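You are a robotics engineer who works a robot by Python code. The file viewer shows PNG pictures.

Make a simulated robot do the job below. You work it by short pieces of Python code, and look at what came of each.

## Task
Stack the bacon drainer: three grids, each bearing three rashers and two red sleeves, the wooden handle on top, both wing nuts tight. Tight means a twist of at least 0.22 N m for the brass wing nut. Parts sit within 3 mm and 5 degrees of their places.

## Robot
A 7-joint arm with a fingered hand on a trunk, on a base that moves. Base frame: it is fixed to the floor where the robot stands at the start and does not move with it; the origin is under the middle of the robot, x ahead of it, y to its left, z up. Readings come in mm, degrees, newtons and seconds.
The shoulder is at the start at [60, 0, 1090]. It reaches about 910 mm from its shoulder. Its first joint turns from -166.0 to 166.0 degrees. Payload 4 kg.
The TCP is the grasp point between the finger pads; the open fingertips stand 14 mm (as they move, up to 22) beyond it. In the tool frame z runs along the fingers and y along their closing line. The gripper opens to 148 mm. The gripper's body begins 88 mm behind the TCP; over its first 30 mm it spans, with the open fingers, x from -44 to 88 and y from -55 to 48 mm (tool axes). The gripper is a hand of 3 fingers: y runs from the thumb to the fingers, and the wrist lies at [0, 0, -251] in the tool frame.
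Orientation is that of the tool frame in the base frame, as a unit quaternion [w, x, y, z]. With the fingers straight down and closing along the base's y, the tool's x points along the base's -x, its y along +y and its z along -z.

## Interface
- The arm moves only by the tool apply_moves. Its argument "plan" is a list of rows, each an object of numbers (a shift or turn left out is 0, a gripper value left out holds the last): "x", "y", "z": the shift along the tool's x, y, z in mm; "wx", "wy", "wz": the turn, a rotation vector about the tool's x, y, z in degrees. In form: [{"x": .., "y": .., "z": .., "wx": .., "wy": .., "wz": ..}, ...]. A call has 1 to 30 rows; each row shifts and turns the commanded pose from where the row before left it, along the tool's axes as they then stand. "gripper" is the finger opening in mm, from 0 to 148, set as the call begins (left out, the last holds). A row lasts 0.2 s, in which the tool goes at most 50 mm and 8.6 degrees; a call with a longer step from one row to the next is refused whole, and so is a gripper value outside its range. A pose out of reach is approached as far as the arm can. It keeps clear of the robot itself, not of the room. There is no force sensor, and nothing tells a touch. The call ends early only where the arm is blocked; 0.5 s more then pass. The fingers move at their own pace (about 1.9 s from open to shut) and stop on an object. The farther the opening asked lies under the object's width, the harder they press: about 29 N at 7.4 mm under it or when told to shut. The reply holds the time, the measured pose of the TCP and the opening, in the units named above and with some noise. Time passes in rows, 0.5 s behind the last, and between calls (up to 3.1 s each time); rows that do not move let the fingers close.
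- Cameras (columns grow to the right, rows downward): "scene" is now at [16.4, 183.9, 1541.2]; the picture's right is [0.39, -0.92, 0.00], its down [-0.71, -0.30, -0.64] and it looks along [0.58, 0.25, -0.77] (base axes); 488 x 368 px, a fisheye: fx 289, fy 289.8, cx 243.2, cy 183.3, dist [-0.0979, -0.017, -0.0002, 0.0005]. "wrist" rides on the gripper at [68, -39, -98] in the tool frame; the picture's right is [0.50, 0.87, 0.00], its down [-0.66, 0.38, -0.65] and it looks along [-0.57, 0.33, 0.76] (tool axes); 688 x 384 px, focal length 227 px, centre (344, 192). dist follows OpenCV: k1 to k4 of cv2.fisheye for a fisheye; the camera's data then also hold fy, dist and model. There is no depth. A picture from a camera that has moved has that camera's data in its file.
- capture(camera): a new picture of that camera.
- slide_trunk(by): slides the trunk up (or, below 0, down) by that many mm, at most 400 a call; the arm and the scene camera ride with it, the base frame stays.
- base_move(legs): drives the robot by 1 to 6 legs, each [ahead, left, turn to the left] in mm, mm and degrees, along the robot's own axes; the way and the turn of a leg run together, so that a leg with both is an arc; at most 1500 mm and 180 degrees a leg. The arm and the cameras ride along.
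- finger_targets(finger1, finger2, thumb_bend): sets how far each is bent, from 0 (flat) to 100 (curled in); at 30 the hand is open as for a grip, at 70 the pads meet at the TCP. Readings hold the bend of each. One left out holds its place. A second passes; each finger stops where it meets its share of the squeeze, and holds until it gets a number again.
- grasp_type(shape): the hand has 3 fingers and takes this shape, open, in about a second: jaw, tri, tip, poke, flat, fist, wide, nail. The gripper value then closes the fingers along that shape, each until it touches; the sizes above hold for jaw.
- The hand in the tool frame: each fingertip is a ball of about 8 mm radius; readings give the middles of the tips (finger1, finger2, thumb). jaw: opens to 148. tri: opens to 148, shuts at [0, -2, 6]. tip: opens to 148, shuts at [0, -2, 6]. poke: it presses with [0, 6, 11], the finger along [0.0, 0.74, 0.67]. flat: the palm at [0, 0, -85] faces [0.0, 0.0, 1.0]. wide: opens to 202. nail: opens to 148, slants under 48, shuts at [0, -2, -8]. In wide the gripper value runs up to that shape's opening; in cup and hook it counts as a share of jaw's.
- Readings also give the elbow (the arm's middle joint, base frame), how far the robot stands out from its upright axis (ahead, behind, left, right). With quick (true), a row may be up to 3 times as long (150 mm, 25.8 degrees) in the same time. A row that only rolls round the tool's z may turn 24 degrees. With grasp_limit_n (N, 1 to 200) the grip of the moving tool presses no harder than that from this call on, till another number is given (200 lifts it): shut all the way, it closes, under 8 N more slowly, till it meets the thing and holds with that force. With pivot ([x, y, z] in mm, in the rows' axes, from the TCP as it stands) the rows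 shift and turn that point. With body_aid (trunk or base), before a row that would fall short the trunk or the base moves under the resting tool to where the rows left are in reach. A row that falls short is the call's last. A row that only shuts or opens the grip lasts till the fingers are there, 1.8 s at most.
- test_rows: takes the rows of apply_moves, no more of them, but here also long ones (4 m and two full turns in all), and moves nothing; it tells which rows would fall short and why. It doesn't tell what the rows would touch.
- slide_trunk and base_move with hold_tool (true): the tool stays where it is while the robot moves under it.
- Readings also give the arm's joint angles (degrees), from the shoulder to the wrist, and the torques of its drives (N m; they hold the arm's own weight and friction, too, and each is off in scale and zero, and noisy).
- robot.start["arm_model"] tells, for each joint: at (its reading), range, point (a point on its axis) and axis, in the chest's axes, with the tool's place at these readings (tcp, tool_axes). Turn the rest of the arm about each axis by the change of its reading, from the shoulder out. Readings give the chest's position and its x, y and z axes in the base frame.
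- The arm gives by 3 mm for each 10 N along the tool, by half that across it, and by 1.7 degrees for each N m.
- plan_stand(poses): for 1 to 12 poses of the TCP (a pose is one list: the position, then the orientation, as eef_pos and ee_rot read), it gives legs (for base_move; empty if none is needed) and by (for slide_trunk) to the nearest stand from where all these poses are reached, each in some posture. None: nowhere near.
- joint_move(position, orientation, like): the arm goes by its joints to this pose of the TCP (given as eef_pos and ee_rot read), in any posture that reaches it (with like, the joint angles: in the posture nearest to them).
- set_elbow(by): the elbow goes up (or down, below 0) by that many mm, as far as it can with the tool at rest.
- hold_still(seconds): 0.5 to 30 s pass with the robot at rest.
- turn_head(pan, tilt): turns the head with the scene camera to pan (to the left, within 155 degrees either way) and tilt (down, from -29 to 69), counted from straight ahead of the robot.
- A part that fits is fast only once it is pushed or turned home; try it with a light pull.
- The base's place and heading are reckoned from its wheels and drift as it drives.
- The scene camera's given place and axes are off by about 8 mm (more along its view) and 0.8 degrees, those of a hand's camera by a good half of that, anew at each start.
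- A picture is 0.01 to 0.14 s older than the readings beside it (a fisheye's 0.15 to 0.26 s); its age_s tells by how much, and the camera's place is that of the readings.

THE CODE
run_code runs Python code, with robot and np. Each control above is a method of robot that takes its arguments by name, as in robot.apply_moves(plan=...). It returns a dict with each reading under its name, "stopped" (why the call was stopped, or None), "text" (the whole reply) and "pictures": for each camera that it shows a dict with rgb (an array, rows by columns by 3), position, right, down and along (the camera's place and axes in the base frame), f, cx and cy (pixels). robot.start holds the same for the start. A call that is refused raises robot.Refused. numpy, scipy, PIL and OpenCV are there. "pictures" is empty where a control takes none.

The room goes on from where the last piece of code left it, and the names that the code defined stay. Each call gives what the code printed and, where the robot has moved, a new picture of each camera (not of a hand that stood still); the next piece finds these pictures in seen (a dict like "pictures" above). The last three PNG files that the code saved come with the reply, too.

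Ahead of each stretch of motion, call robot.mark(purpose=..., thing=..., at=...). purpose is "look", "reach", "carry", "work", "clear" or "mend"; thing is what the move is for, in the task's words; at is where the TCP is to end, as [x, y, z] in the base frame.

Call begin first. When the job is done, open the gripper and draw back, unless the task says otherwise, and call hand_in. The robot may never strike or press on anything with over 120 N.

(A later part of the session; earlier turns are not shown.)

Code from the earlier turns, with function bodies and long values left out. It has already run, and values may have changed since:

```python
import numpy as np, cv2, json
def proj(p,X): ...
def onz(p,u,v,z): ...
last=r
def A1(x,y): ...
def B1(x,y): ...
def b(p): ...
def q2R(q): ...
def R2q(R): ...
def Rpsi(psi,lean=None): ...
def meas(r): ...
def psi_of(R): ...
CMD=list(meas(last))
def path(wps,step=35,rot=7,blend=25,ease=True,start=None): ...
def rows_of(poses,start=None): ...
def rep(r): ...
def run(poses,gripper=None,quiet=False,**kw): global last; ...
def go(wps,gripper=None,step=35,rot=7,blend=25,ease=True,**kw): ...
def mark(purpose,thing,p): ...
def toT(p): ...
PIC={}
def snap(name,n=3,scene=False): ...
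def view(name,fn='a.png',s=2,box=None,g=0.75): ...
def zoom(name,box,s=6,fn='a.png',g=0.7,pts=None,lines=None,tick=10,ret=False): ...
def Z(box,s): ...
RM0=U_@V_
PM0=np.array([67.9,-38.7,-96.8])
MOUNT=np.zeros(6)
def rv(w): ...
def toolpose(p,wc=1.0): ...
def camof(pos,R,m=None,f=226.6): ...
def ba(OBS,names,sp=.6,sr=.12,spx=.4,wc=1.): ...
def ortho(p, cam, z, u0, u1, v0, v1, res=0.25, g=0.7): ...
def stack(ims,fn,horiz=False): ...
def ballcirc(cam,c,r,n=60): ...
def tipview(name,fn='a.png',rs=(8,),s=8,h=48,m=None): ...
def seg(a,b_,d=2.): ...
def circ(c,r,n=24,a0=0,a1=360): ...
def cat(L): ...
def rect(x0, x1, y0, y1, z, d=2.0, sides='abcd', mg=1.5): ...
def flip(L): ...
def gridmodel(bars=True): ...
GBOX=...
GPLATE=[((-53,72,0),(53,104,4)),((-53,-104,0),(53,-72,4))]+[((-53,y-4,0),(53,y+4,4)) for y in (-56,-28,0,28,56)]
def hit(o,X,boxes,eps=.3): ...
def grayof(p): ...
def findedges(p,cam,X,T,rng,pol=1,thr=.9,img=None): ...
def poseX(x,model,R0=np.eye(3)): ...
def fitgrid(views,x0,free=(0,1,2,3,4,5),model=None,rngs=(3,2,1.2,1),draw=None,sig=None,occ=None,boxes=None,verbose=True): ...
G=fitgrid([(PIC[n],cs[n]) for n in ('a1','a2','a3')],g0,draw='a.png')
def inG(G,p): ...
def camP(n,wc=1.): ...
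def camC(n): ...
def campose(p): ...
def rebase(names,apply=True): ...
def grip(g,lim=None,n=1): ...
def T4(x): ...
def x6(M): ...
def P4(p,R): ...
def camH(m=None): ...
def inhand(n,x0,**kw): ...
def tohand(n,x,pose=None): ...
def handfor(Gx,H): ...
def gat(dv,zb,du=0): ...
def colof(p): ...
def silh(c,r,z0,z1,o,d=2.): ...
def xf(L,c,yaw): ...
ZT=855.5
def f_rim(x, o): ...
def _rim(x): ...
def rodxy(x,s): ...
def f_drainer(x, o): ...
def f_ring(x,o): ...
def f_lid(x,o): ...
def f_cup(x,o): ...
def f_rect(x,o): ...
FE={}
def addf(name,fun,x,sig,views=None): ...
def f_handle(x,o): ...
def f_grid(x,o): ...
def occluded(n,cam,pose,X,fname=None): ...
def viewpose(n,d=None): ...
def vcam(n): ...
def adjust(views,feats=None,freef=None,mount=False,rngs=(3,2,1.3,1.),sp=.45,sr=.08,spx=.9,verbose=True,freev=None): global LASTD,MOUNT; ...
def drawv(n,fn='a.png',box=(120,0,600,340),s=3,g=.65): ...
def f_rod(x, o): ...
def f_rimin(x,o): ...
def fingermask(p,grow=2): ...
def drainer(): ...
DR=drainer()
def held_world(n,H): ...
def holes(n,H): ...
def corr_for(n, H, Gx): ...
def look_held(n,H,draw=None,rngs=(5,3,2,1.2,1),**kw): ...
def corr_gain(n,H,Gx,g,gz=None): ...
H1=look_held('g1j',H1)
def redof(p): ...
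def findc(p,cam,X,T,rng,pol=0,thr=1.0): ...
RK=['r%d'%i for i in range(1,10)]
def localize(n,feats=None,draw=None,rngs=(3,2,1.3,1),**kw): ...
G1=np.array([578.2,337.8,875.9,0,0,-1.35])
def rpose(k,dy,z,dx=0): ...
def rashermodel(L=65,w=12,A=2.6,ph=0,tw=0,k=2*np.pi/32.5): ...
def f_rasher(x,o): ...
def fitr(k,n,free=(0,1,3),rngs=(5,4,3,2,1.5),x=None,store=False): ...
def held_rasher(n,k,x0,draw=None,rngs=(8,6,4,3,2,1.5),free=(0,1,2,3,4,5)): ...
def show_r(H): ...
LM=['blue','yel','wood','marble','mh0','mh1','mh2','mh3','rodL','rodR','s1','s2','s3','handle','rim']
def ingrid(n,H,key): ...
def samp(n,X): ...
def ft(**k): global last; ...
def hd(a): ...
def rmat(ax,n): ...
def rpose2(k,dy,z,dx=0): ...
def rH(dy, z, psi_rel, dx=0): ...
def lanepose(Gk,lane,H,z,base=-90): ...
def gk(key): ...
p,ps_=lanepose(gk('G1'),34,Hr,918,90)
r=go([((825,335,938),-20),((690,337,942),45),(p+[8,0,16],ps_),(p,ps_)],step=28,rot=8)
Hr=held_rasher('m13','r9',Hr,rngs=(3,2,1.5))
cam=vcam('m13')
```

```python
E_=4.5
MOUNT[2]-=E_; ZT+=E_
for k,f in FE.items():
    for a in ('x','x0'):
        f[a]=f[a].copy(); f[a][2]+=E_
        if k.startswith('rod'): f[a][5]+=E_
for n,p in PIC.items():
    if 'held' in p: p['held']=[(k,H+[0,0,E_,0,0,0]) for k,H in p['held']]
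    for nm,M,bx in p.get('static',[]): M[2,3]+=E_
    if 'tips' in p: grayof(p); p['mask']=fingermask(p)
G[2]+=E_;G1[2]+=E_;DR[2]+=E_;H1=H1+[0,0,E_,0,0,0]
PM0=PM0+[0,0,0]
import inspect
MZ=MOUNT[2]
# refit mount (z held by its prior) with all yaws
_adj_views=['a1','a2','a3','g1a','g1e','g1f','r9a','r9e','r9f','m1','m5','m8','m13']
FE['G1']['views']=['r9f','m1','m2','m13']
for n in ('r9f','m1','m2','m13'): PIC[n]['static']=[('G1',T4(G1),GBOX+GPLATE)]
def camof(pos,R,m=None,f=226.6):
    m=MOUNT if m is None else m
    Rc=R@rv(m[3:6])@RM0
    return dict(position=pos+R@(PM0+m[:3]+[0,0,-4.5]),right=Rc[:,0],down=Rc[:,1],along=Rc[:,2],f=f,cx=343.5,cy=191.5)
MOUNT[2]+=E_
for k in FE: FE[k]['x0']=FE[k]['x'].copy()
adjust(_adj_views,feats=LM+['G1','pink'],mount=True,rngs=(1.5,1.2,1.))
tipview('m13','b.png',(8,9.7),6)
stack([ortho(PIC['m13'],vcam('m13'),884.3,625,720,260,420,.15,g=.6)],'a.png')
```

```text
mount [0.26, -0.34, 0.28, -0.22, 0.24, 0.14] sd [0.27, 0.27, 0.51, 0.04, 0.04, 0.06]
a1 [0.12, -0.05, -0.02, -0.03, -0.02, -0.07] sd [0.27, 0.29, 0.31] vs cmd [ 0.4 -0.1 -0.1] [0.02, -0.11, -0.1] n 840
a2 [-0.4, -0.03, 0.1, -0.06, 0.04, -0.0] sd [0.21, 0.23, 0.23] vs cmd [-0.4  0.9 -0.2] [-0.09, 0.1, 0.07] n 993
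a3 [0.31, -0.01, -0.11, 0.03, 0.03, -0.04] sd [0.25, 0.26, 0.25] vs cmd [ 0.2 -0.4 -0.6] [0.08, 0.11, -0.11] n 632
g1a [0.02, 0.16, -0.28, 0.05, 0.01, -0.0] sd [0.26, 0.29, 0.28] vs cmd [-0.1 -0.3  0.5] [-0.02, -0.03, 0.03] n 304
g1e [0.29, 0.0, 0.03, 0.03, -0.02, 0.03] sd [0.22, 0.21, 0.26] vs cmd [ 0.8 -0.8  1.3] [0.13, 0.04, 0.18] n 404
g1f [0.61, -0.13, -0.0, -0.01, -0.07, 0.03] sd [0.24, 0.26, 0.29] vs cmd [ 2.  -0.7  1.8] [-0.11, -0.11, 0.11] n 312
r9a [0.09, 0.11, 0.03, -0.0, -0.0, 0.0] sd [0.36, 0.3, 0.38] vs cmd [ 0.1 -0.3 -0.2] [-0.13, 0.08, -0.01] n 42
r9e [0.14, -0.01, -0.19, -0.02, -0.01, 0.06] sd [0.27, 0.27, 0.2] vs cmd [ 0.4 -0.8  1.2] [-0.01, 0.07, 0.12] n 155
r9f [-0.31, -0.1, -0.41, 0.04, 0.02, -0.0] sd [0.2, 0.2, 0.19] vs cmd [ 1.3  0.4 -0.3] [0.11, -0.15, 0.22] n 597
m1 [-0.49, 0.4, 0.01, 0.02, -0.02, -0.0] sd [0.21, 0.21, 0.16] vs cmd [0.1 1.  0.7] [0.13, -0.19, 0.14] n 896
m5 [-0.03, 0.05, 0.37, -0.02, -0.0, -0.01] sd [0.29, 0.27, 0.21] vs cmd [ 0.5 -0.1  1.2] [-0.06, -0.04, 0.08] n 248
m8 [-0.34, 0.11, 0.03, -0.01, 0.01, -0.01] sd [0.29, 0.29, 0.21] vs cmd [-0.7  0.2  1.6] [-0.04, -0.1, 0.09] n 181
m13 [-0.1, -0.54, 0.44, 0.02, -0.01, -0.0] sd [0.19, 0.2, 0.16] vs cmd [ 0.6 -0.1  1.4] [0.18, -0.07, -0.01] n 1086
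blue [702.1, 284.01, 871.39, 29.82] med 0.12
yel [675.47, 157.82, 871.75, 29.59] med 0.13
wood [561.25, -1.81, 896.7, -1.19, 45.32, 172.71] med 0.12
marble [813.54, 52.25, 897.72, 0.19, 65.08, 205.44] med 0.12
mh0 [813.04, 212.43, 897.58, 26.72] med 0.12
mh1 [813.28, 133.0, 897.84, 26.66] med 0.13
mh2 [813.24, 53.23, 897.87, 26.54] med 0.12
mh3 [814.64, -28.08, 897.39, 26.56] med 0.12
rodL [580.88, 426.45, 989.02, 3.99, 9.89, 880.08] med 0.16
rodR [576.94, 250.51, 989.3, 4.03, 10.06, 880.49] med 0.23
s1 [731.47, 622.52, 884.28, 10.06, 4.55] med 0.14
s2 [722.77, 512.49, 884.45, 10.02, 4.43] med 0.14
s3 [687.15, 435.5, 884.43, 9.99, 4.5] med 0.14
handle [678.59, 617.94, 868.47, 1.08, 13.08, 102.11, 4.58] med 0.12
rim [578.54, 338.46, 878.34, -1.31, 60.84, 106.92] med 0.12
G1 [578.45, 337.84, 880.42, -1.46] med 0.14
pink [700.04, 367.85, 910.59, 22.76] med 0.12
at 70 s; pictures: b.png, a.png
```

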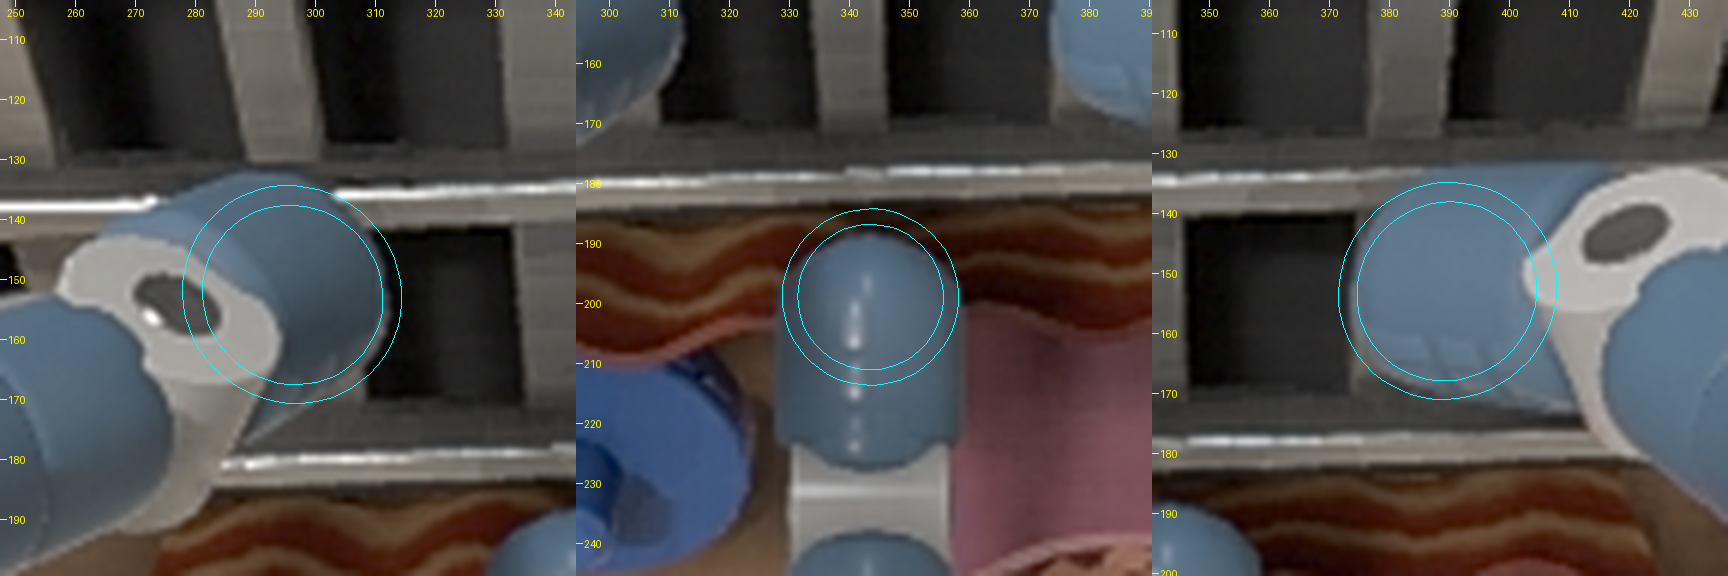

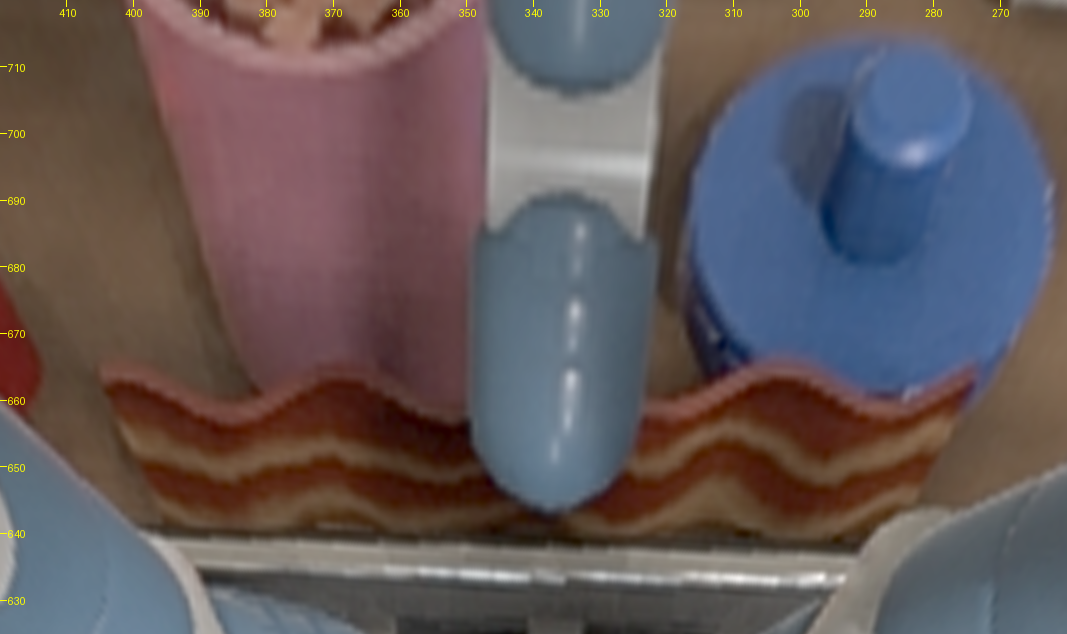

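```python
DR=drainer()
mark('mend','rasher',(661.5,321,887.5))
r=go([((645,325,920),60),((658,321,912),60),((658,321,900),60)],gripper=25,step=14,blend=8); print(r['fingertips'],r['joint torques']); snap('n1',3)
localize('n1',feats=LM+['G1'] ); print(viewpose('n1')[0])
stack([ortho(PIC['n1'],vcam('n1'),884.3,625,720,260,420,.15,g=.6)],'a.png')
```

```text
t 71.1 stop None pos [658.5 321.9 902.2] err [0.5 0.9 2.2] psi 60.0 rerr [0.15, -0.21, 0.03] gap 24.1 q [0.4, 26.4, -17.6, 114.9, 12.3, 40.2, -85.9]
[[17.1, 9.6, 5.9], [-19.0, 10.0, 5.6], [0.1, -19.7, 5.2]] [0.42, -12.58, -0.89, -4.77, 0.05, -0.02, -0.01]
n1 [0.26, -0.55, -0.4, -0.02, 0.01, -0.04] sd [0.05, 0.13, 0.08] vs cmd [ 0.6 -0.9  1. ] [0.08, -0.13, -0.03] n 381
[658.6 320.1 901. ]
at 71 s; pictures: scene, wrist, a.png
```

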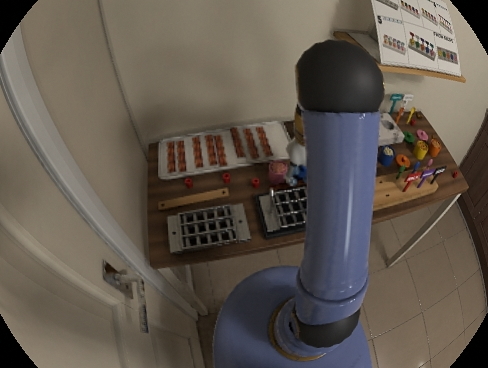

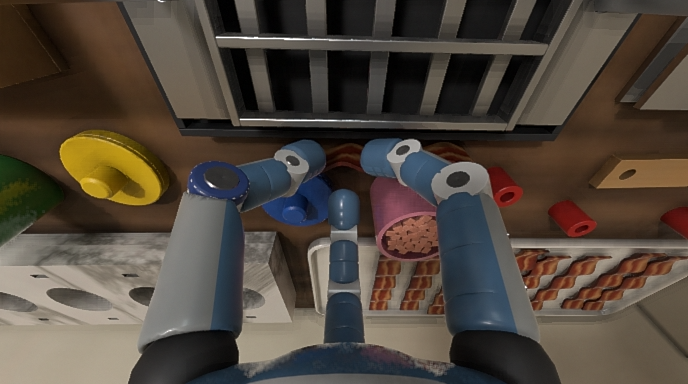

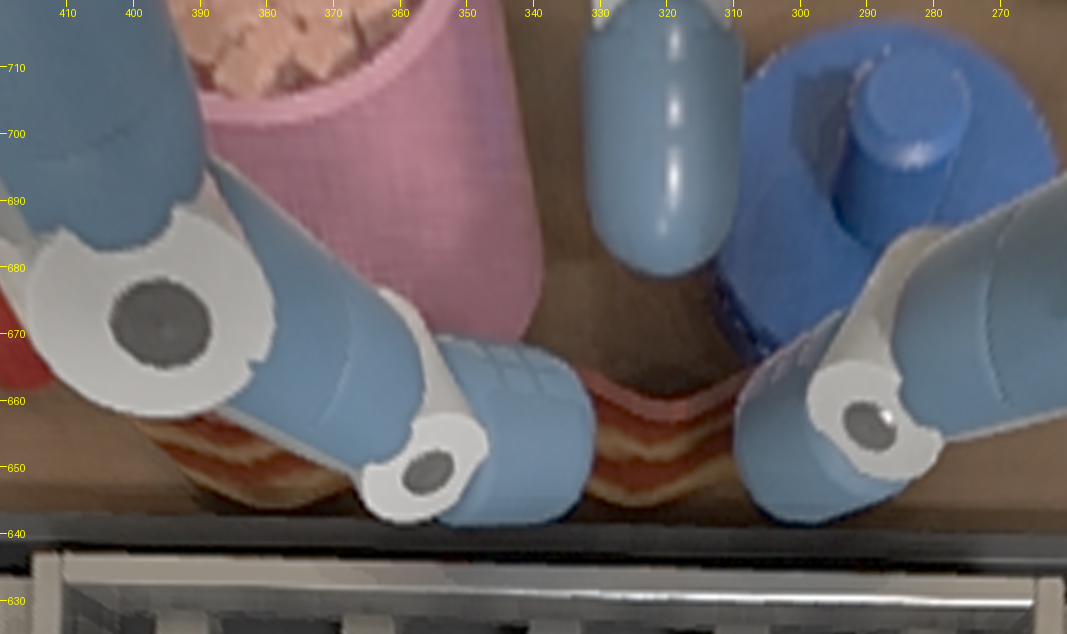

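```python
R_=CMD[1]
r=run([(np.array(p),R_) for p in [(658,320.6,895),(658,320.6,891.5),(659.8,320.6,888.5),(661.5,320.6,886)]]); print(r['fingertips'],r['joint torques']); snap('n2',2)
r=ft(finger2=76); snap('n3',2)
r=go([(CMD[0]+[1,0,22],None),(CMD[0]+[0,0,42],None)],step=10); print(r['fingertips'],r['bend']); snap('n4',3)
stack([zoom(n,(220,110,540,220),4,ret=True,g=.6) for n in ('n2','n3','n4')],'a.png')
```

```text
t 72.4 stop None pos [661.4 320.4 888.7] err [-0.1 -0.2  2.7] psi 60.0 rerr [0.1, -0.31, 0.03] gap 25.0 q [1.0, 28.3, -16.8, 114.8, 13.1, 38.4, -86.4]
[[17.1, 9.6, 5.9], [-17.4, 11.3, 5.6], [0.1, -19.7, 5.2]] [0.21, -11.87, -1.02, -4.36, 0.03, 0.02, 0.04]
t 73.4 stop None pos [661.6 320.5 888.4] err [ 0.1 -0.1  2.4] psi 60.0 rerr [0.1, -0.31, 0.03] gap 20.0 q [0.9, 28.3, -16.8, 114.8, 13.1, 38.3, -86.4]
tips [[17.1, 9.6, 5.9], [-9.7, 6.2, 2.7], [0.1, -19.7, 5.2]] [64.0, 70.0, 63.0]
t 75.0 stop None pos [661.8 320.2 929.3] err [ 0.3 -0.4  1.3] psi 59.9 rerr [0.15, 0.05, -0.08] gap 20.1 q [-0.3, 23.6, -18.1, 112.9, 10.3, 45.1, -84.0]
[[17.4, 8.7, 6.3], [-9.8, 5.1, 3.5], [0.4, -20.8, 6.0]] [63.0, 70.0, 63.0]
at 75 s; pictures: scene, wrist, a.png
```

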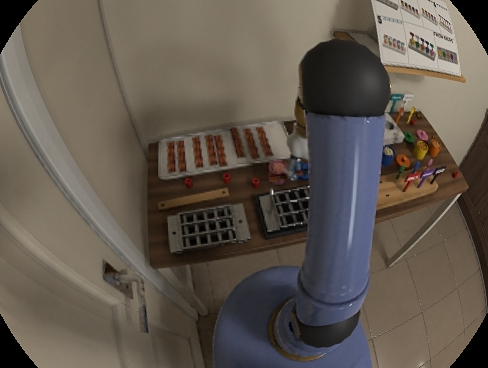

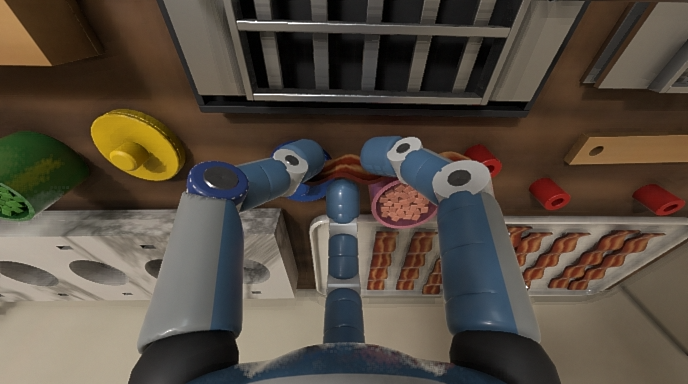

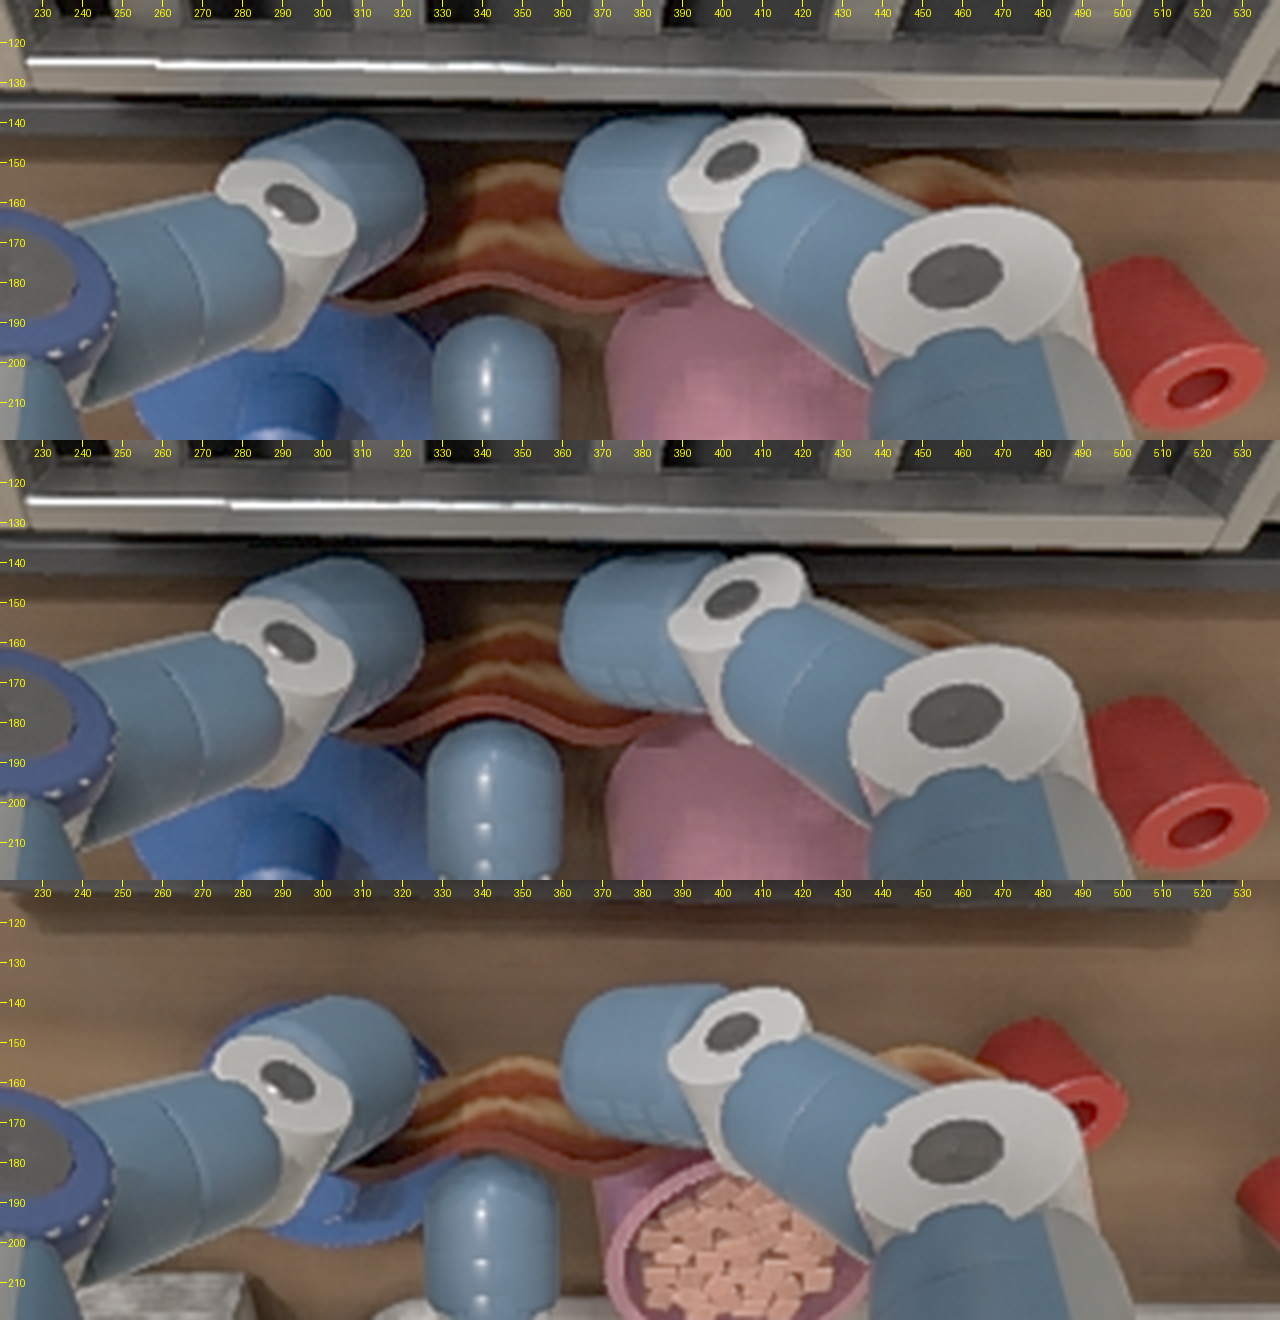

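```python
g=gk('G1'); Rl=rv([0,0,g[5]])@rv([0,-15,0]); Rt=Rl@Rpsi(60)
piv=inG(g,(34+7.4,-19.2,4))
pt=piv-Rl@np.array([.8,0,-27.5]); print(pt)
mark('mend','rasher',pt)
r=go([(np.array([640,319.5,934]),rv([0,-7,0])@Rpsi(59)),(pt+[-1,0,16],Rt),(pt+[-1.5,0,7],Rt)],step=12,rot=5,blend=8); print(r['fingertips']); snap('n5',3)
localize('n5',feats=LM+['G1']); print(viewpose('n5')[0]); zoom('n5',(200,90,560,240),4,'a.png',g=.7)
```

```text
[611.5 317.8 910.8]
t 76.8 stop None pos [611.2 320.1 919.1] err [1.3 2.3 1.3] psi 59.6 rerr [-0.05, -0.06, 0.16] gap 20.6 q [8.0, 11.1, -13.4, 136.4, 22.9, 20.1, -100.5]
[[17.4, 8.7, 6.3], [-9.8, 5.1, 3.5], [0.4, -20.8, 6.0]]
n5 [0.19, 0.16, -0.33, 0.05, -0.01, -0.03] sd [0.04, 0.07, 0.06] vs cmd [0.4 1.2 0.8] [0.05, -0.05, 0.09] n 522
[610.3 319.  918.6]
at 77 s; pictures: scene, wrist, a.png
```

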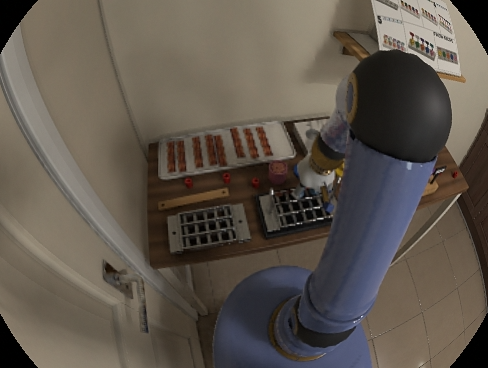

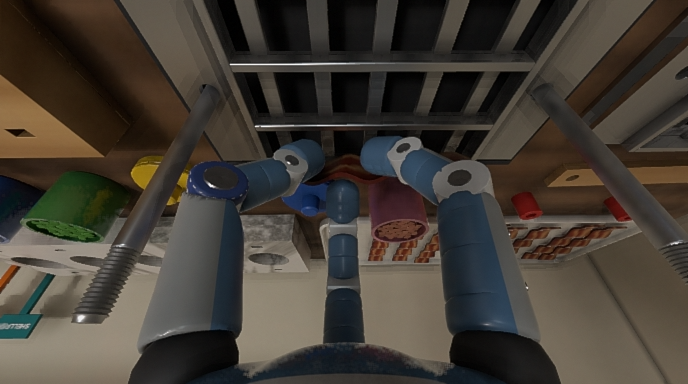

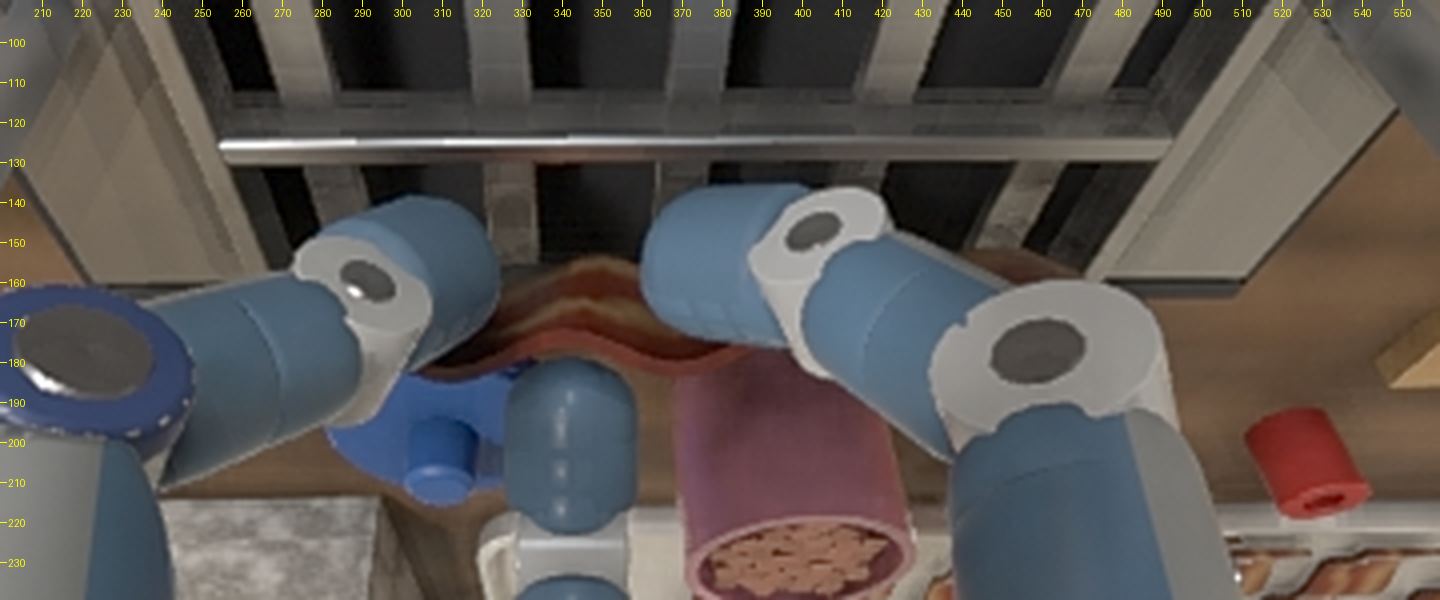

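```python
r=go([(CMD[0]+[2.7,-.9,-9.3],None)],step=5); print(r['joint torques'])
r=ft(finger2=66)
c=CMD[0].copy(); mark('clear','rasher',c+[-20,2,40])
r=run([(c+d,CMD[1]) for d in ([-3,0,.5],[-8,0,2],[-14,0,6],[-18,1,14],[-20,2,26])]); snap('n6',3)
localize('n6',feats=LM+['G1']); zoom('n6',(200,90,560,240),4,'a.png',g=.7)
```

```text
t 77.7 stop None pos [612.3 317.9 910.4] err [-0.3  1.   1.9] psi 59.4 rerr [0.02, 0.04, 0.06] gap 20.6 q [9.4, 12.8, -12.1, 136.1, 24.9, 18.8, -102.5]
[0.55, -8.69, -0.14, -4.48, 0.15, -0.24, -0.02]
t 79.0 stop None pos [612.5 318.  910.5] err [-0.1  1.1  2. ] psi 59.6 rerr [0.01, 0.04, 0.17] gap 20.7 q [9.4, 12.8, -12.1, 136.2, 24.9, 18.8, -102.5]
tips [[18.0, 10.2, 5.7], [-12.9, 7.5, 5.1], [0.4, -20.8, 6.0]] [63.0, 67.0, 63.0]
t 80.5 stop None pos [593.9 319.1 935.3] err [1.3 0.2 0.8] psi 59.5 rerr [0.07, -0.11, 0.06] gap 20.7 q [7.5, 6.3, -14.7, 138.4, 18.6, 22.4, -97.2]
n6 [0.66, 0.49, -0.05, 0.03, -0.0, 0.04] sd [0.06, 0.09, 0.07] vs cmd [1.6 0.8 0.8] [0.05, -0.08, 0.07] n 558
at 80 s; pictures: scene, wrist, a.png
```

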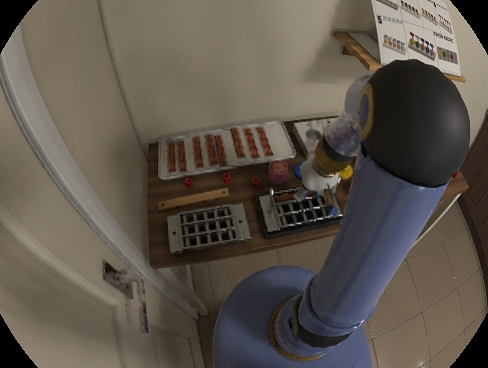

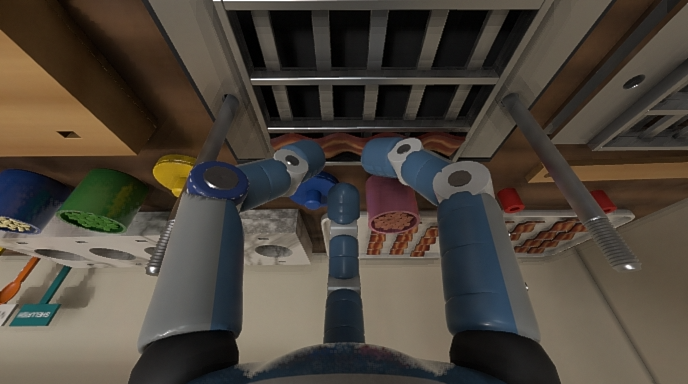

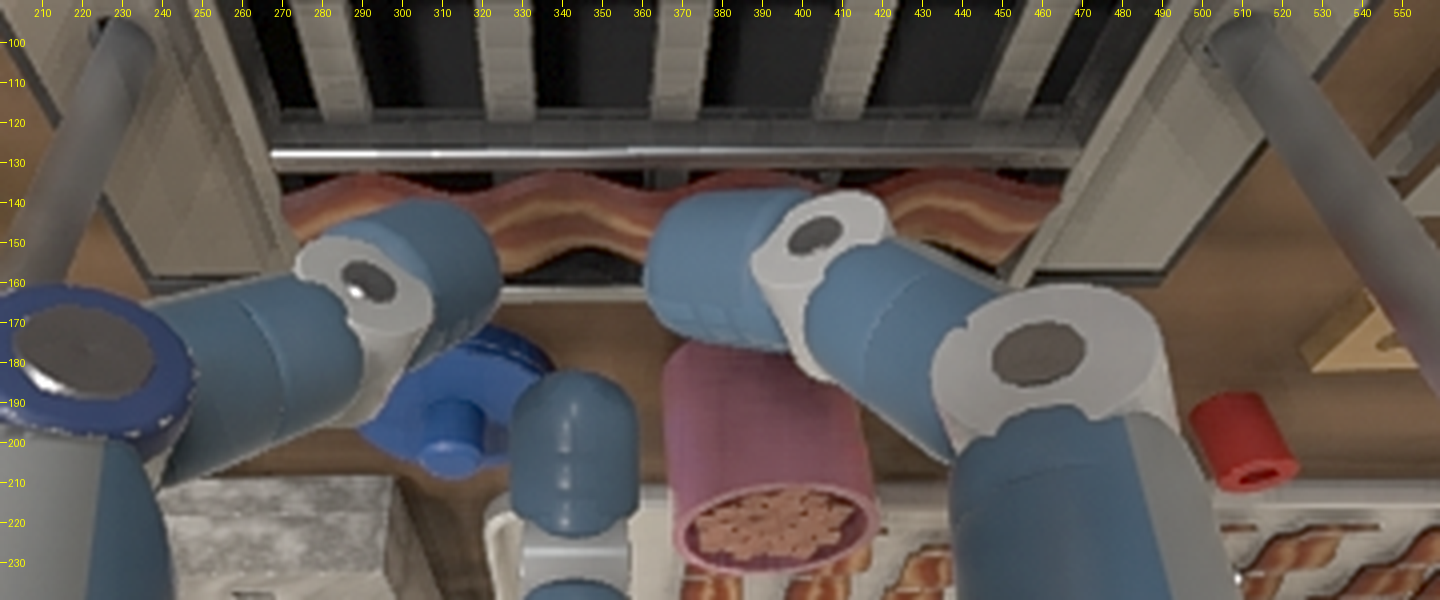

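```python
cam=vcam('n6'); g=gk('G1')
def showr(n,Ms,box,s=6,fn='a.png',k='r9'):
    ims=[]
    for M in Ms:
        X=rashermodel(65,12,2.6,0,0)[0]+[0,0,1.3]; X=X@M[:3,:3].T+M[:3,3]; ims.append(zoom(n,box,s,pts=proj(vcam(n),X),ret=True,tick=0))
    stack(ims,fn)
def rM(g,du,dv,zc,roll):
    M=T4(g)@P4(np.array([du,dv,zc]),rv([0,roll,0])@rv([0,0,90])); return M
showr('n6',[rM(g,34,0,8,0),rM(g,34-2.5,0,12.2,20)],(255,115,485,175))
```

```text
at 80 s; pictures: a.png
```

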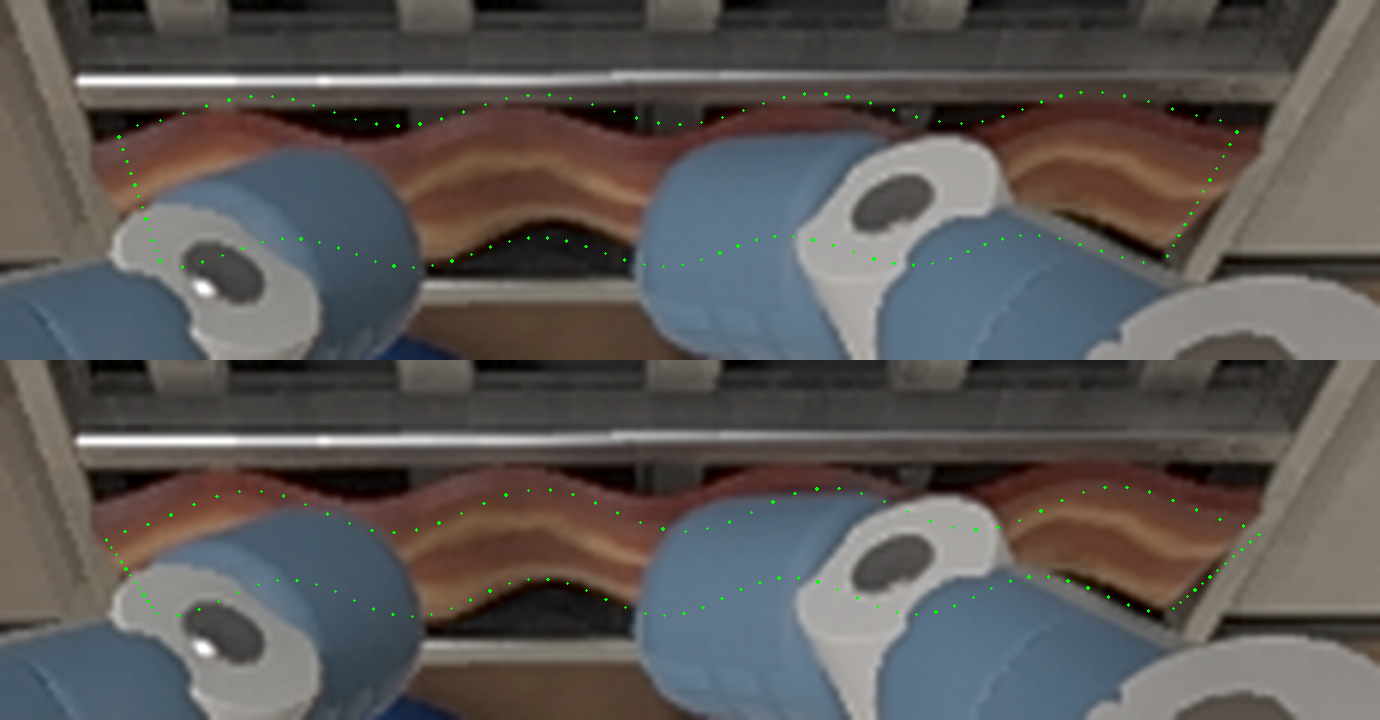

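```python
def ballat(du,dz,dv=0): return inG(g,(34+du,dv,4+dz))+np.array([8.6,0,8.5])+[-.6,-.6,-1]
mark('mend','rasher',ballat(-8,18))
R_=CMD[1]
r=run([(ballat(-26,38,-10),R_),(ballat(-25,26,-2),R_),(ballat(-24,18.5),R_),(ballat(-23,17),R_),(ballat(-19,17),R_),(ballat(-14,17),R_),(ballat(-9,18.5),R_)]); snap('n7',3)
localize('n7',feats=LM+['G1']); showr('n7',[rM(g,34,0,8,0),rM(g,34-2.5,0,12.2,20)],(215,115,475,195),5)
```

```text
t 82.1 stop None pos [613.2 337.2 910.8] err [1.8 0.6 0.4] psi 59.4 rerr [0.02, 0.04, 0.06] gap 20.1 q [6.2, 11.8, -11.7, 137.4, 22.1, 17.9, -96.7]
n7 [0.57, -0.14, -0.24, -0.01, -0.0, 0.0] sd [0.04, 0.07, 0.08] vs cmd [1.1 0.1 0.5] [0.03, 0.04, 0.05] n 477
at 82 s; pictures: scene, wrist, a.png
```

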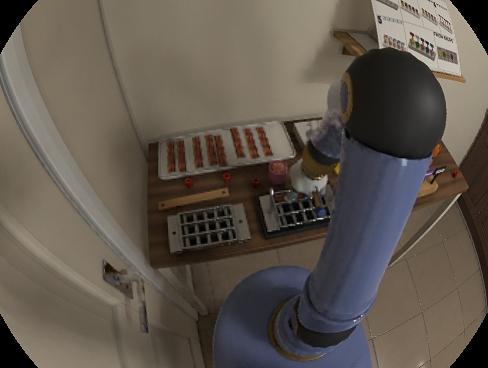

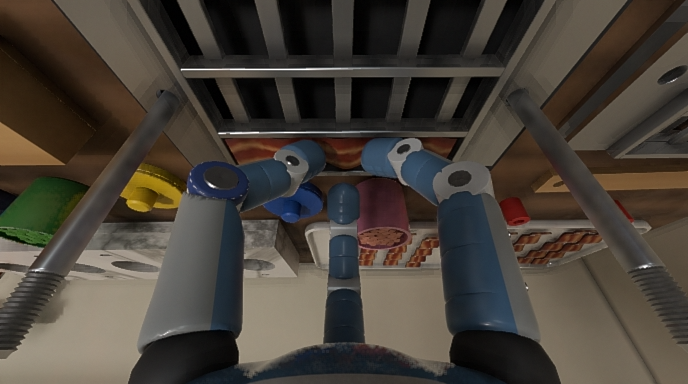

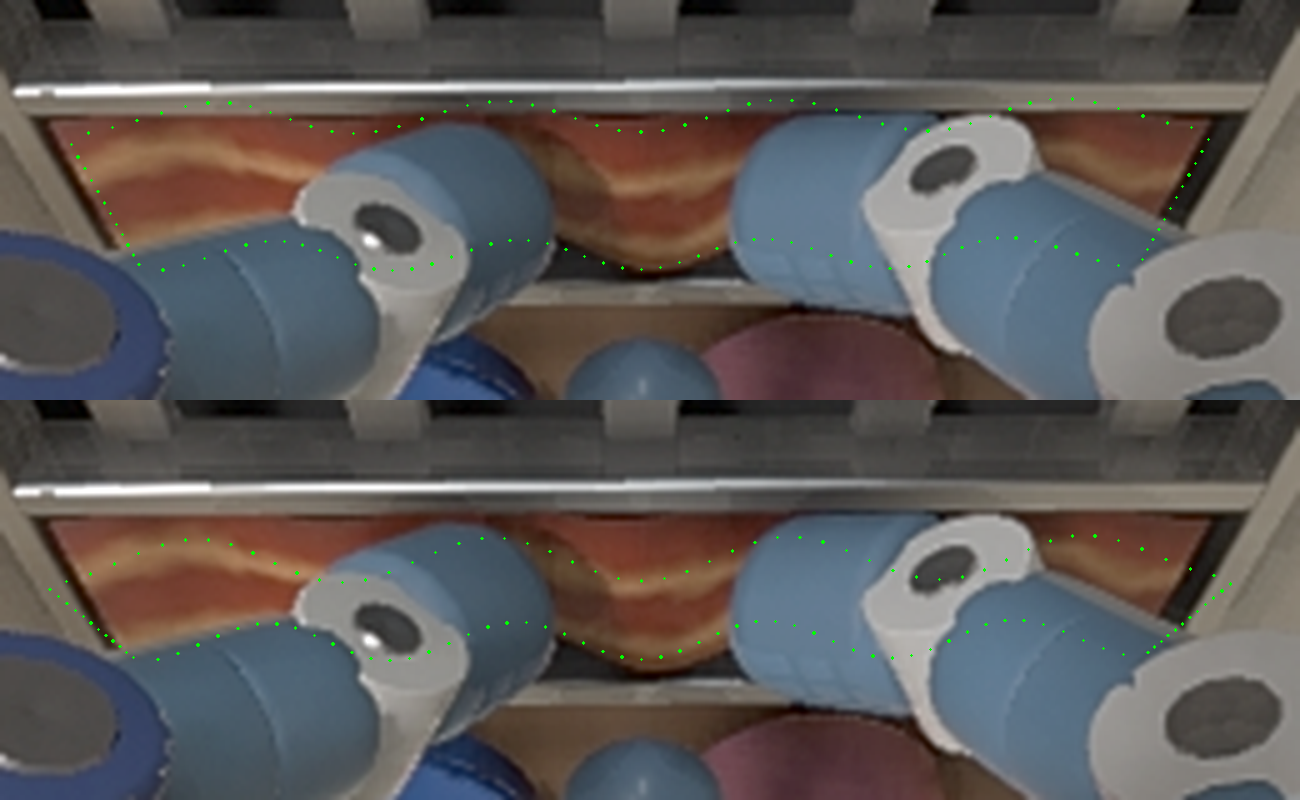

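```python
R9=FE.pop('r9'); RK=RK[:8]
mark('reach','rasher',rpose('r8',5,872)[0])
r=go([(CMD[0]+[4,0,22],None),((680,345,948),66),((760,360,945),80)],step=30,rot=7)
r=robot.grasp_type(shape='nail'); last=r; print(r['fingertips'],r['bend'],r['finger_gap']); snap('k0',2)
p,ps_=rpose('r8',6,900)
r=go([(p+[-10,0,20],ps_),(p,ps_)],gripper=46,step=16,grasp_limit_n=10); print(r['fingertips'],r['bend']); snap('k1',3,scene=True)
localize('k1',feats=LM+RK); view('k1','a.png'); tipview('k1','b.png',(8,),6)
```

```text
t 83.9 stop None pos [760.9 361.6 947. ] err [0.9 1.6 2. ] psi 79.8 rerr [0.0, 0.0, -0.23] gap 20.1 q [-1.3, 34.2, -12.1, 90.6, 8.2, 56.2, -93.5]
[[68.8, 39.9, 7.1], [-68.1, 39.9, 6.6], [0.0, -79.1, 7.5]] [31.0, 31.0, 33.0] 138.2
t 87.1 stop None pos [846.8 374.7 901.7] err [ 1.2 -0.2  1.7] psi 88.6 rerr [-0.16, -0.2, -0.22] gap 48.9 q [0.3, 51.5, -8.3, 67.0, 7.2, 61.9, -97.8]
[[25.1, 14.4, -7.9], [-26.3, 14.5, -7.9], [-0.2, -33.4, -2.3]] [62.0, 62.0, 50.0]
k1 [-0.44, -0.31, -0.34, -0.16, 0.01, -0.08] sd [0.09, 0.07, 0.07] vs cmd [ 0.3 -0.4  0.8] [-0.27, -0.1, -0.25] n 317
at 87 s; pictures: scene, wrist, a.png, b.png
```

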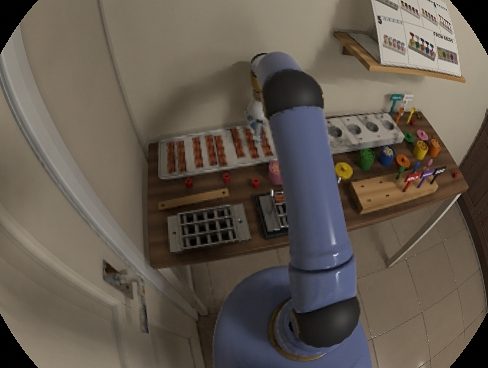

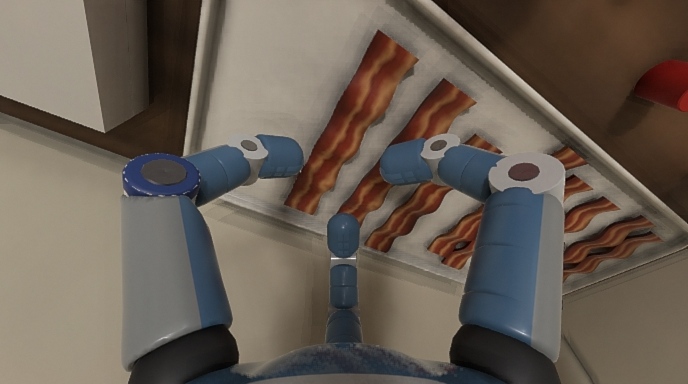

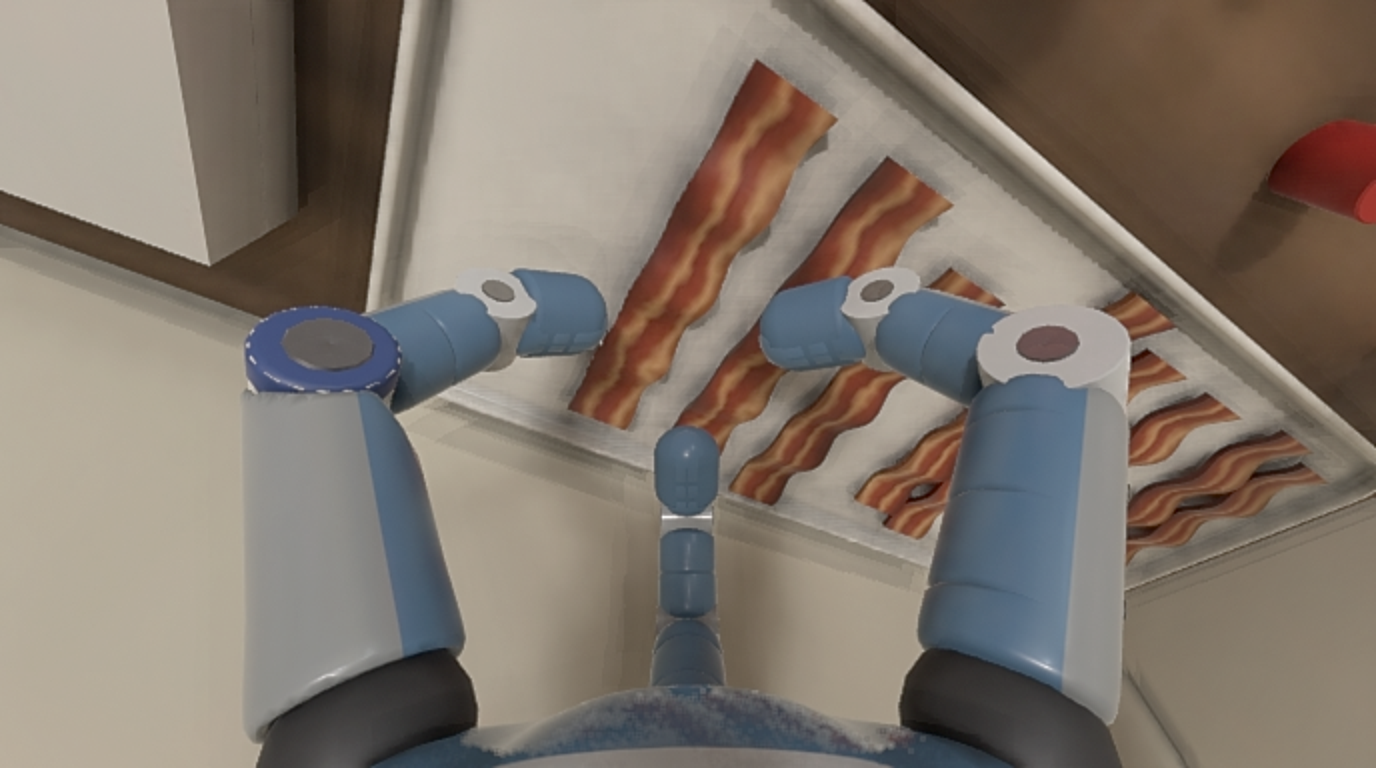

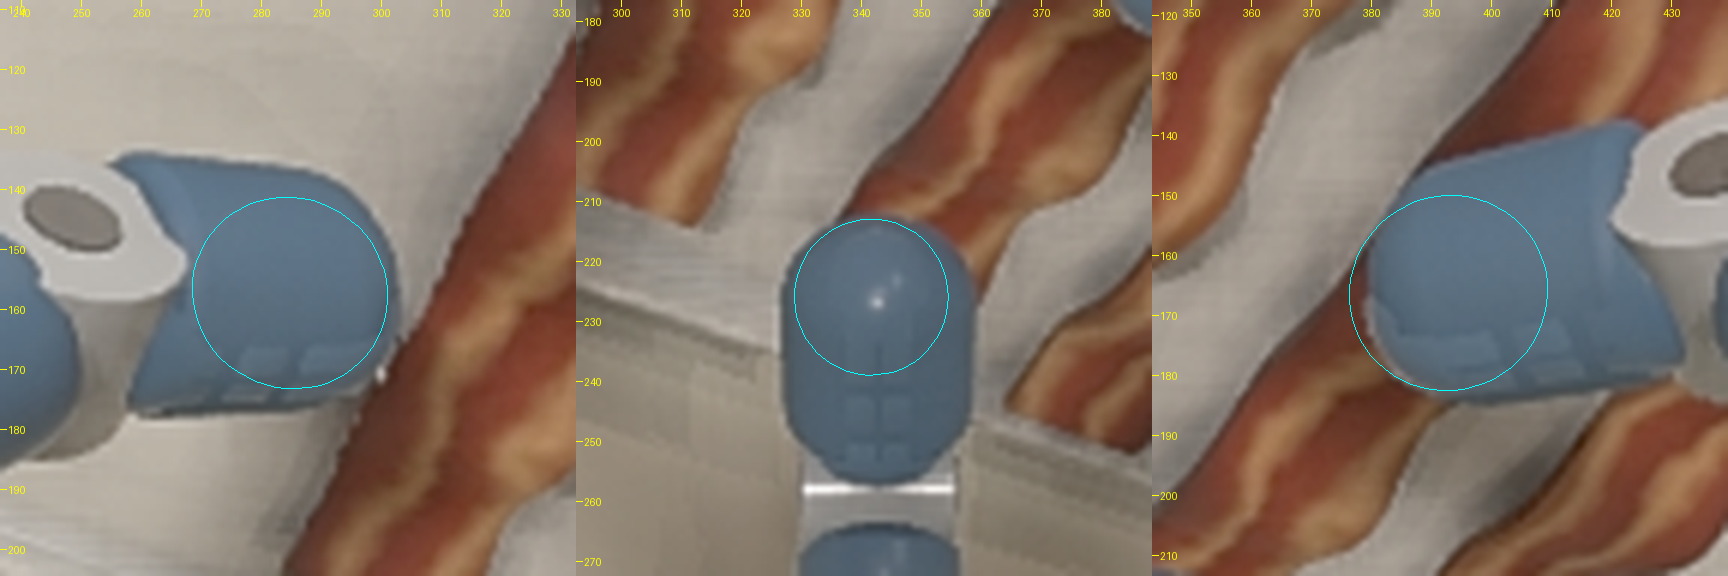

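```python
for k in ('r8','r7'): print(k,fitr(k,'k1',store=True)[:4].round(2).tolist())
p,ps_=rpose('r8',6.0,880)
r=go([(p,ps_)],step=10); print(r['fingertips'],r['bend'],r['joint torques']); snap('k2',2)
```

```text
r8 [845.47, 369.18, 868.62, -0.86]
r7 [846.38, 412.01, 868.3, -1.08]
t 88.2 stop None pos [846.8 375.3 882. ] err [1.3 0.2 2. ] psi 89.1 rerr [-0.27, -0.18, -0.08] gap 47.0 q [0.5, 52.8, -7.9, 67.9, 7.1, 59.6, -98.3]
[[26.7, 15.7, -8.4], [-26.5, 16.5, -7.9], [-0.3, -31.2, -8.6]] [61.0, 61.0, 50.0] [0.28, -18.92, -0.8, -5.86, 0.01, -0.05, -0.02]
at 88 s; pictures: scene, wrist
```

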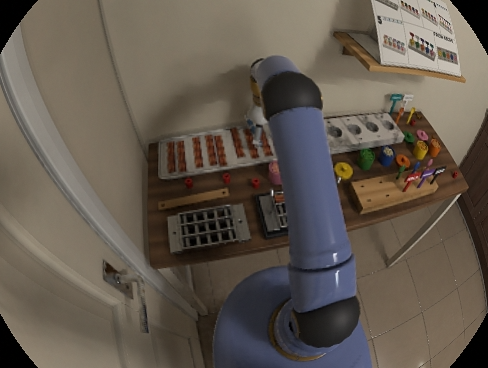

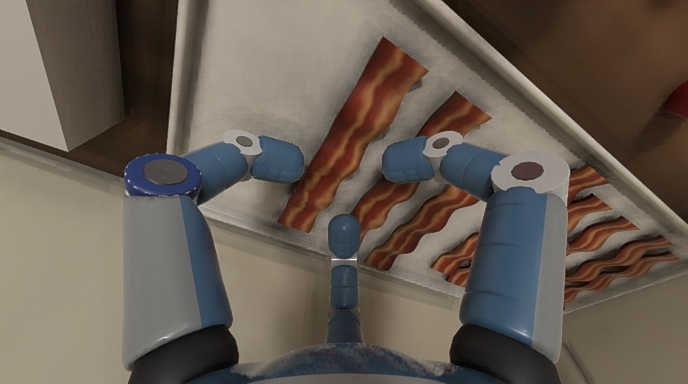

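```python
R_=CMD[1]
r=run([(rpose('r8',dy,z,-.8)[0],R_) for dy,z in [(5,873),(4.6,868),(2.8,865),(1.5,863.5)]]); print(r['fingertips'],r['bend'],r['joint torques']); snap('k3',3)
localize('k3',feats=LM+RK[:6]); print(viewpose('k3')[0])
for k in ('r8','r7'): print(k,fitr(k,'k3',rngs=(8,6,4,3,2,1.5))[:4].round(2).tolist())
zoom('k3',(230,90,480,290),5,'a.png')
```

```text
t 89.4 stop None pos [845.6 372.9 864.9] err [0.9 2.2 1.4] psi 89.1 rerr [-0.27, -0.18, -0.08] gap 47.0 q [1.0, 54.3, -7.6, 68.3, 7.1, 57.7, -98.6]
[[26.7, 15.7, -8.4], [-26.5, 16.5, -7.9], [-0.3, -31.2, -8.6]] [61.0, 61.0, 50.0] [0.17, -18.38, -0.83, -6.1, -0.02, 0.01, 0.03]
k3 [0.11, 0.1, -0.22, -0.08, 0.01, -0.02] sd [0.19, 0.15, 0.09] vs cmd [0.2 0.7 1.1] [-0.27, -0.12, -0.09] n 181
[844.9 371.4 864.6]
r8 [845.51, 366.66, 868.62, -0.4]
r7 [846.42, 412.01, 868.3, -0.67]
at 90 s; pictures: scene, wrist, a.png
```

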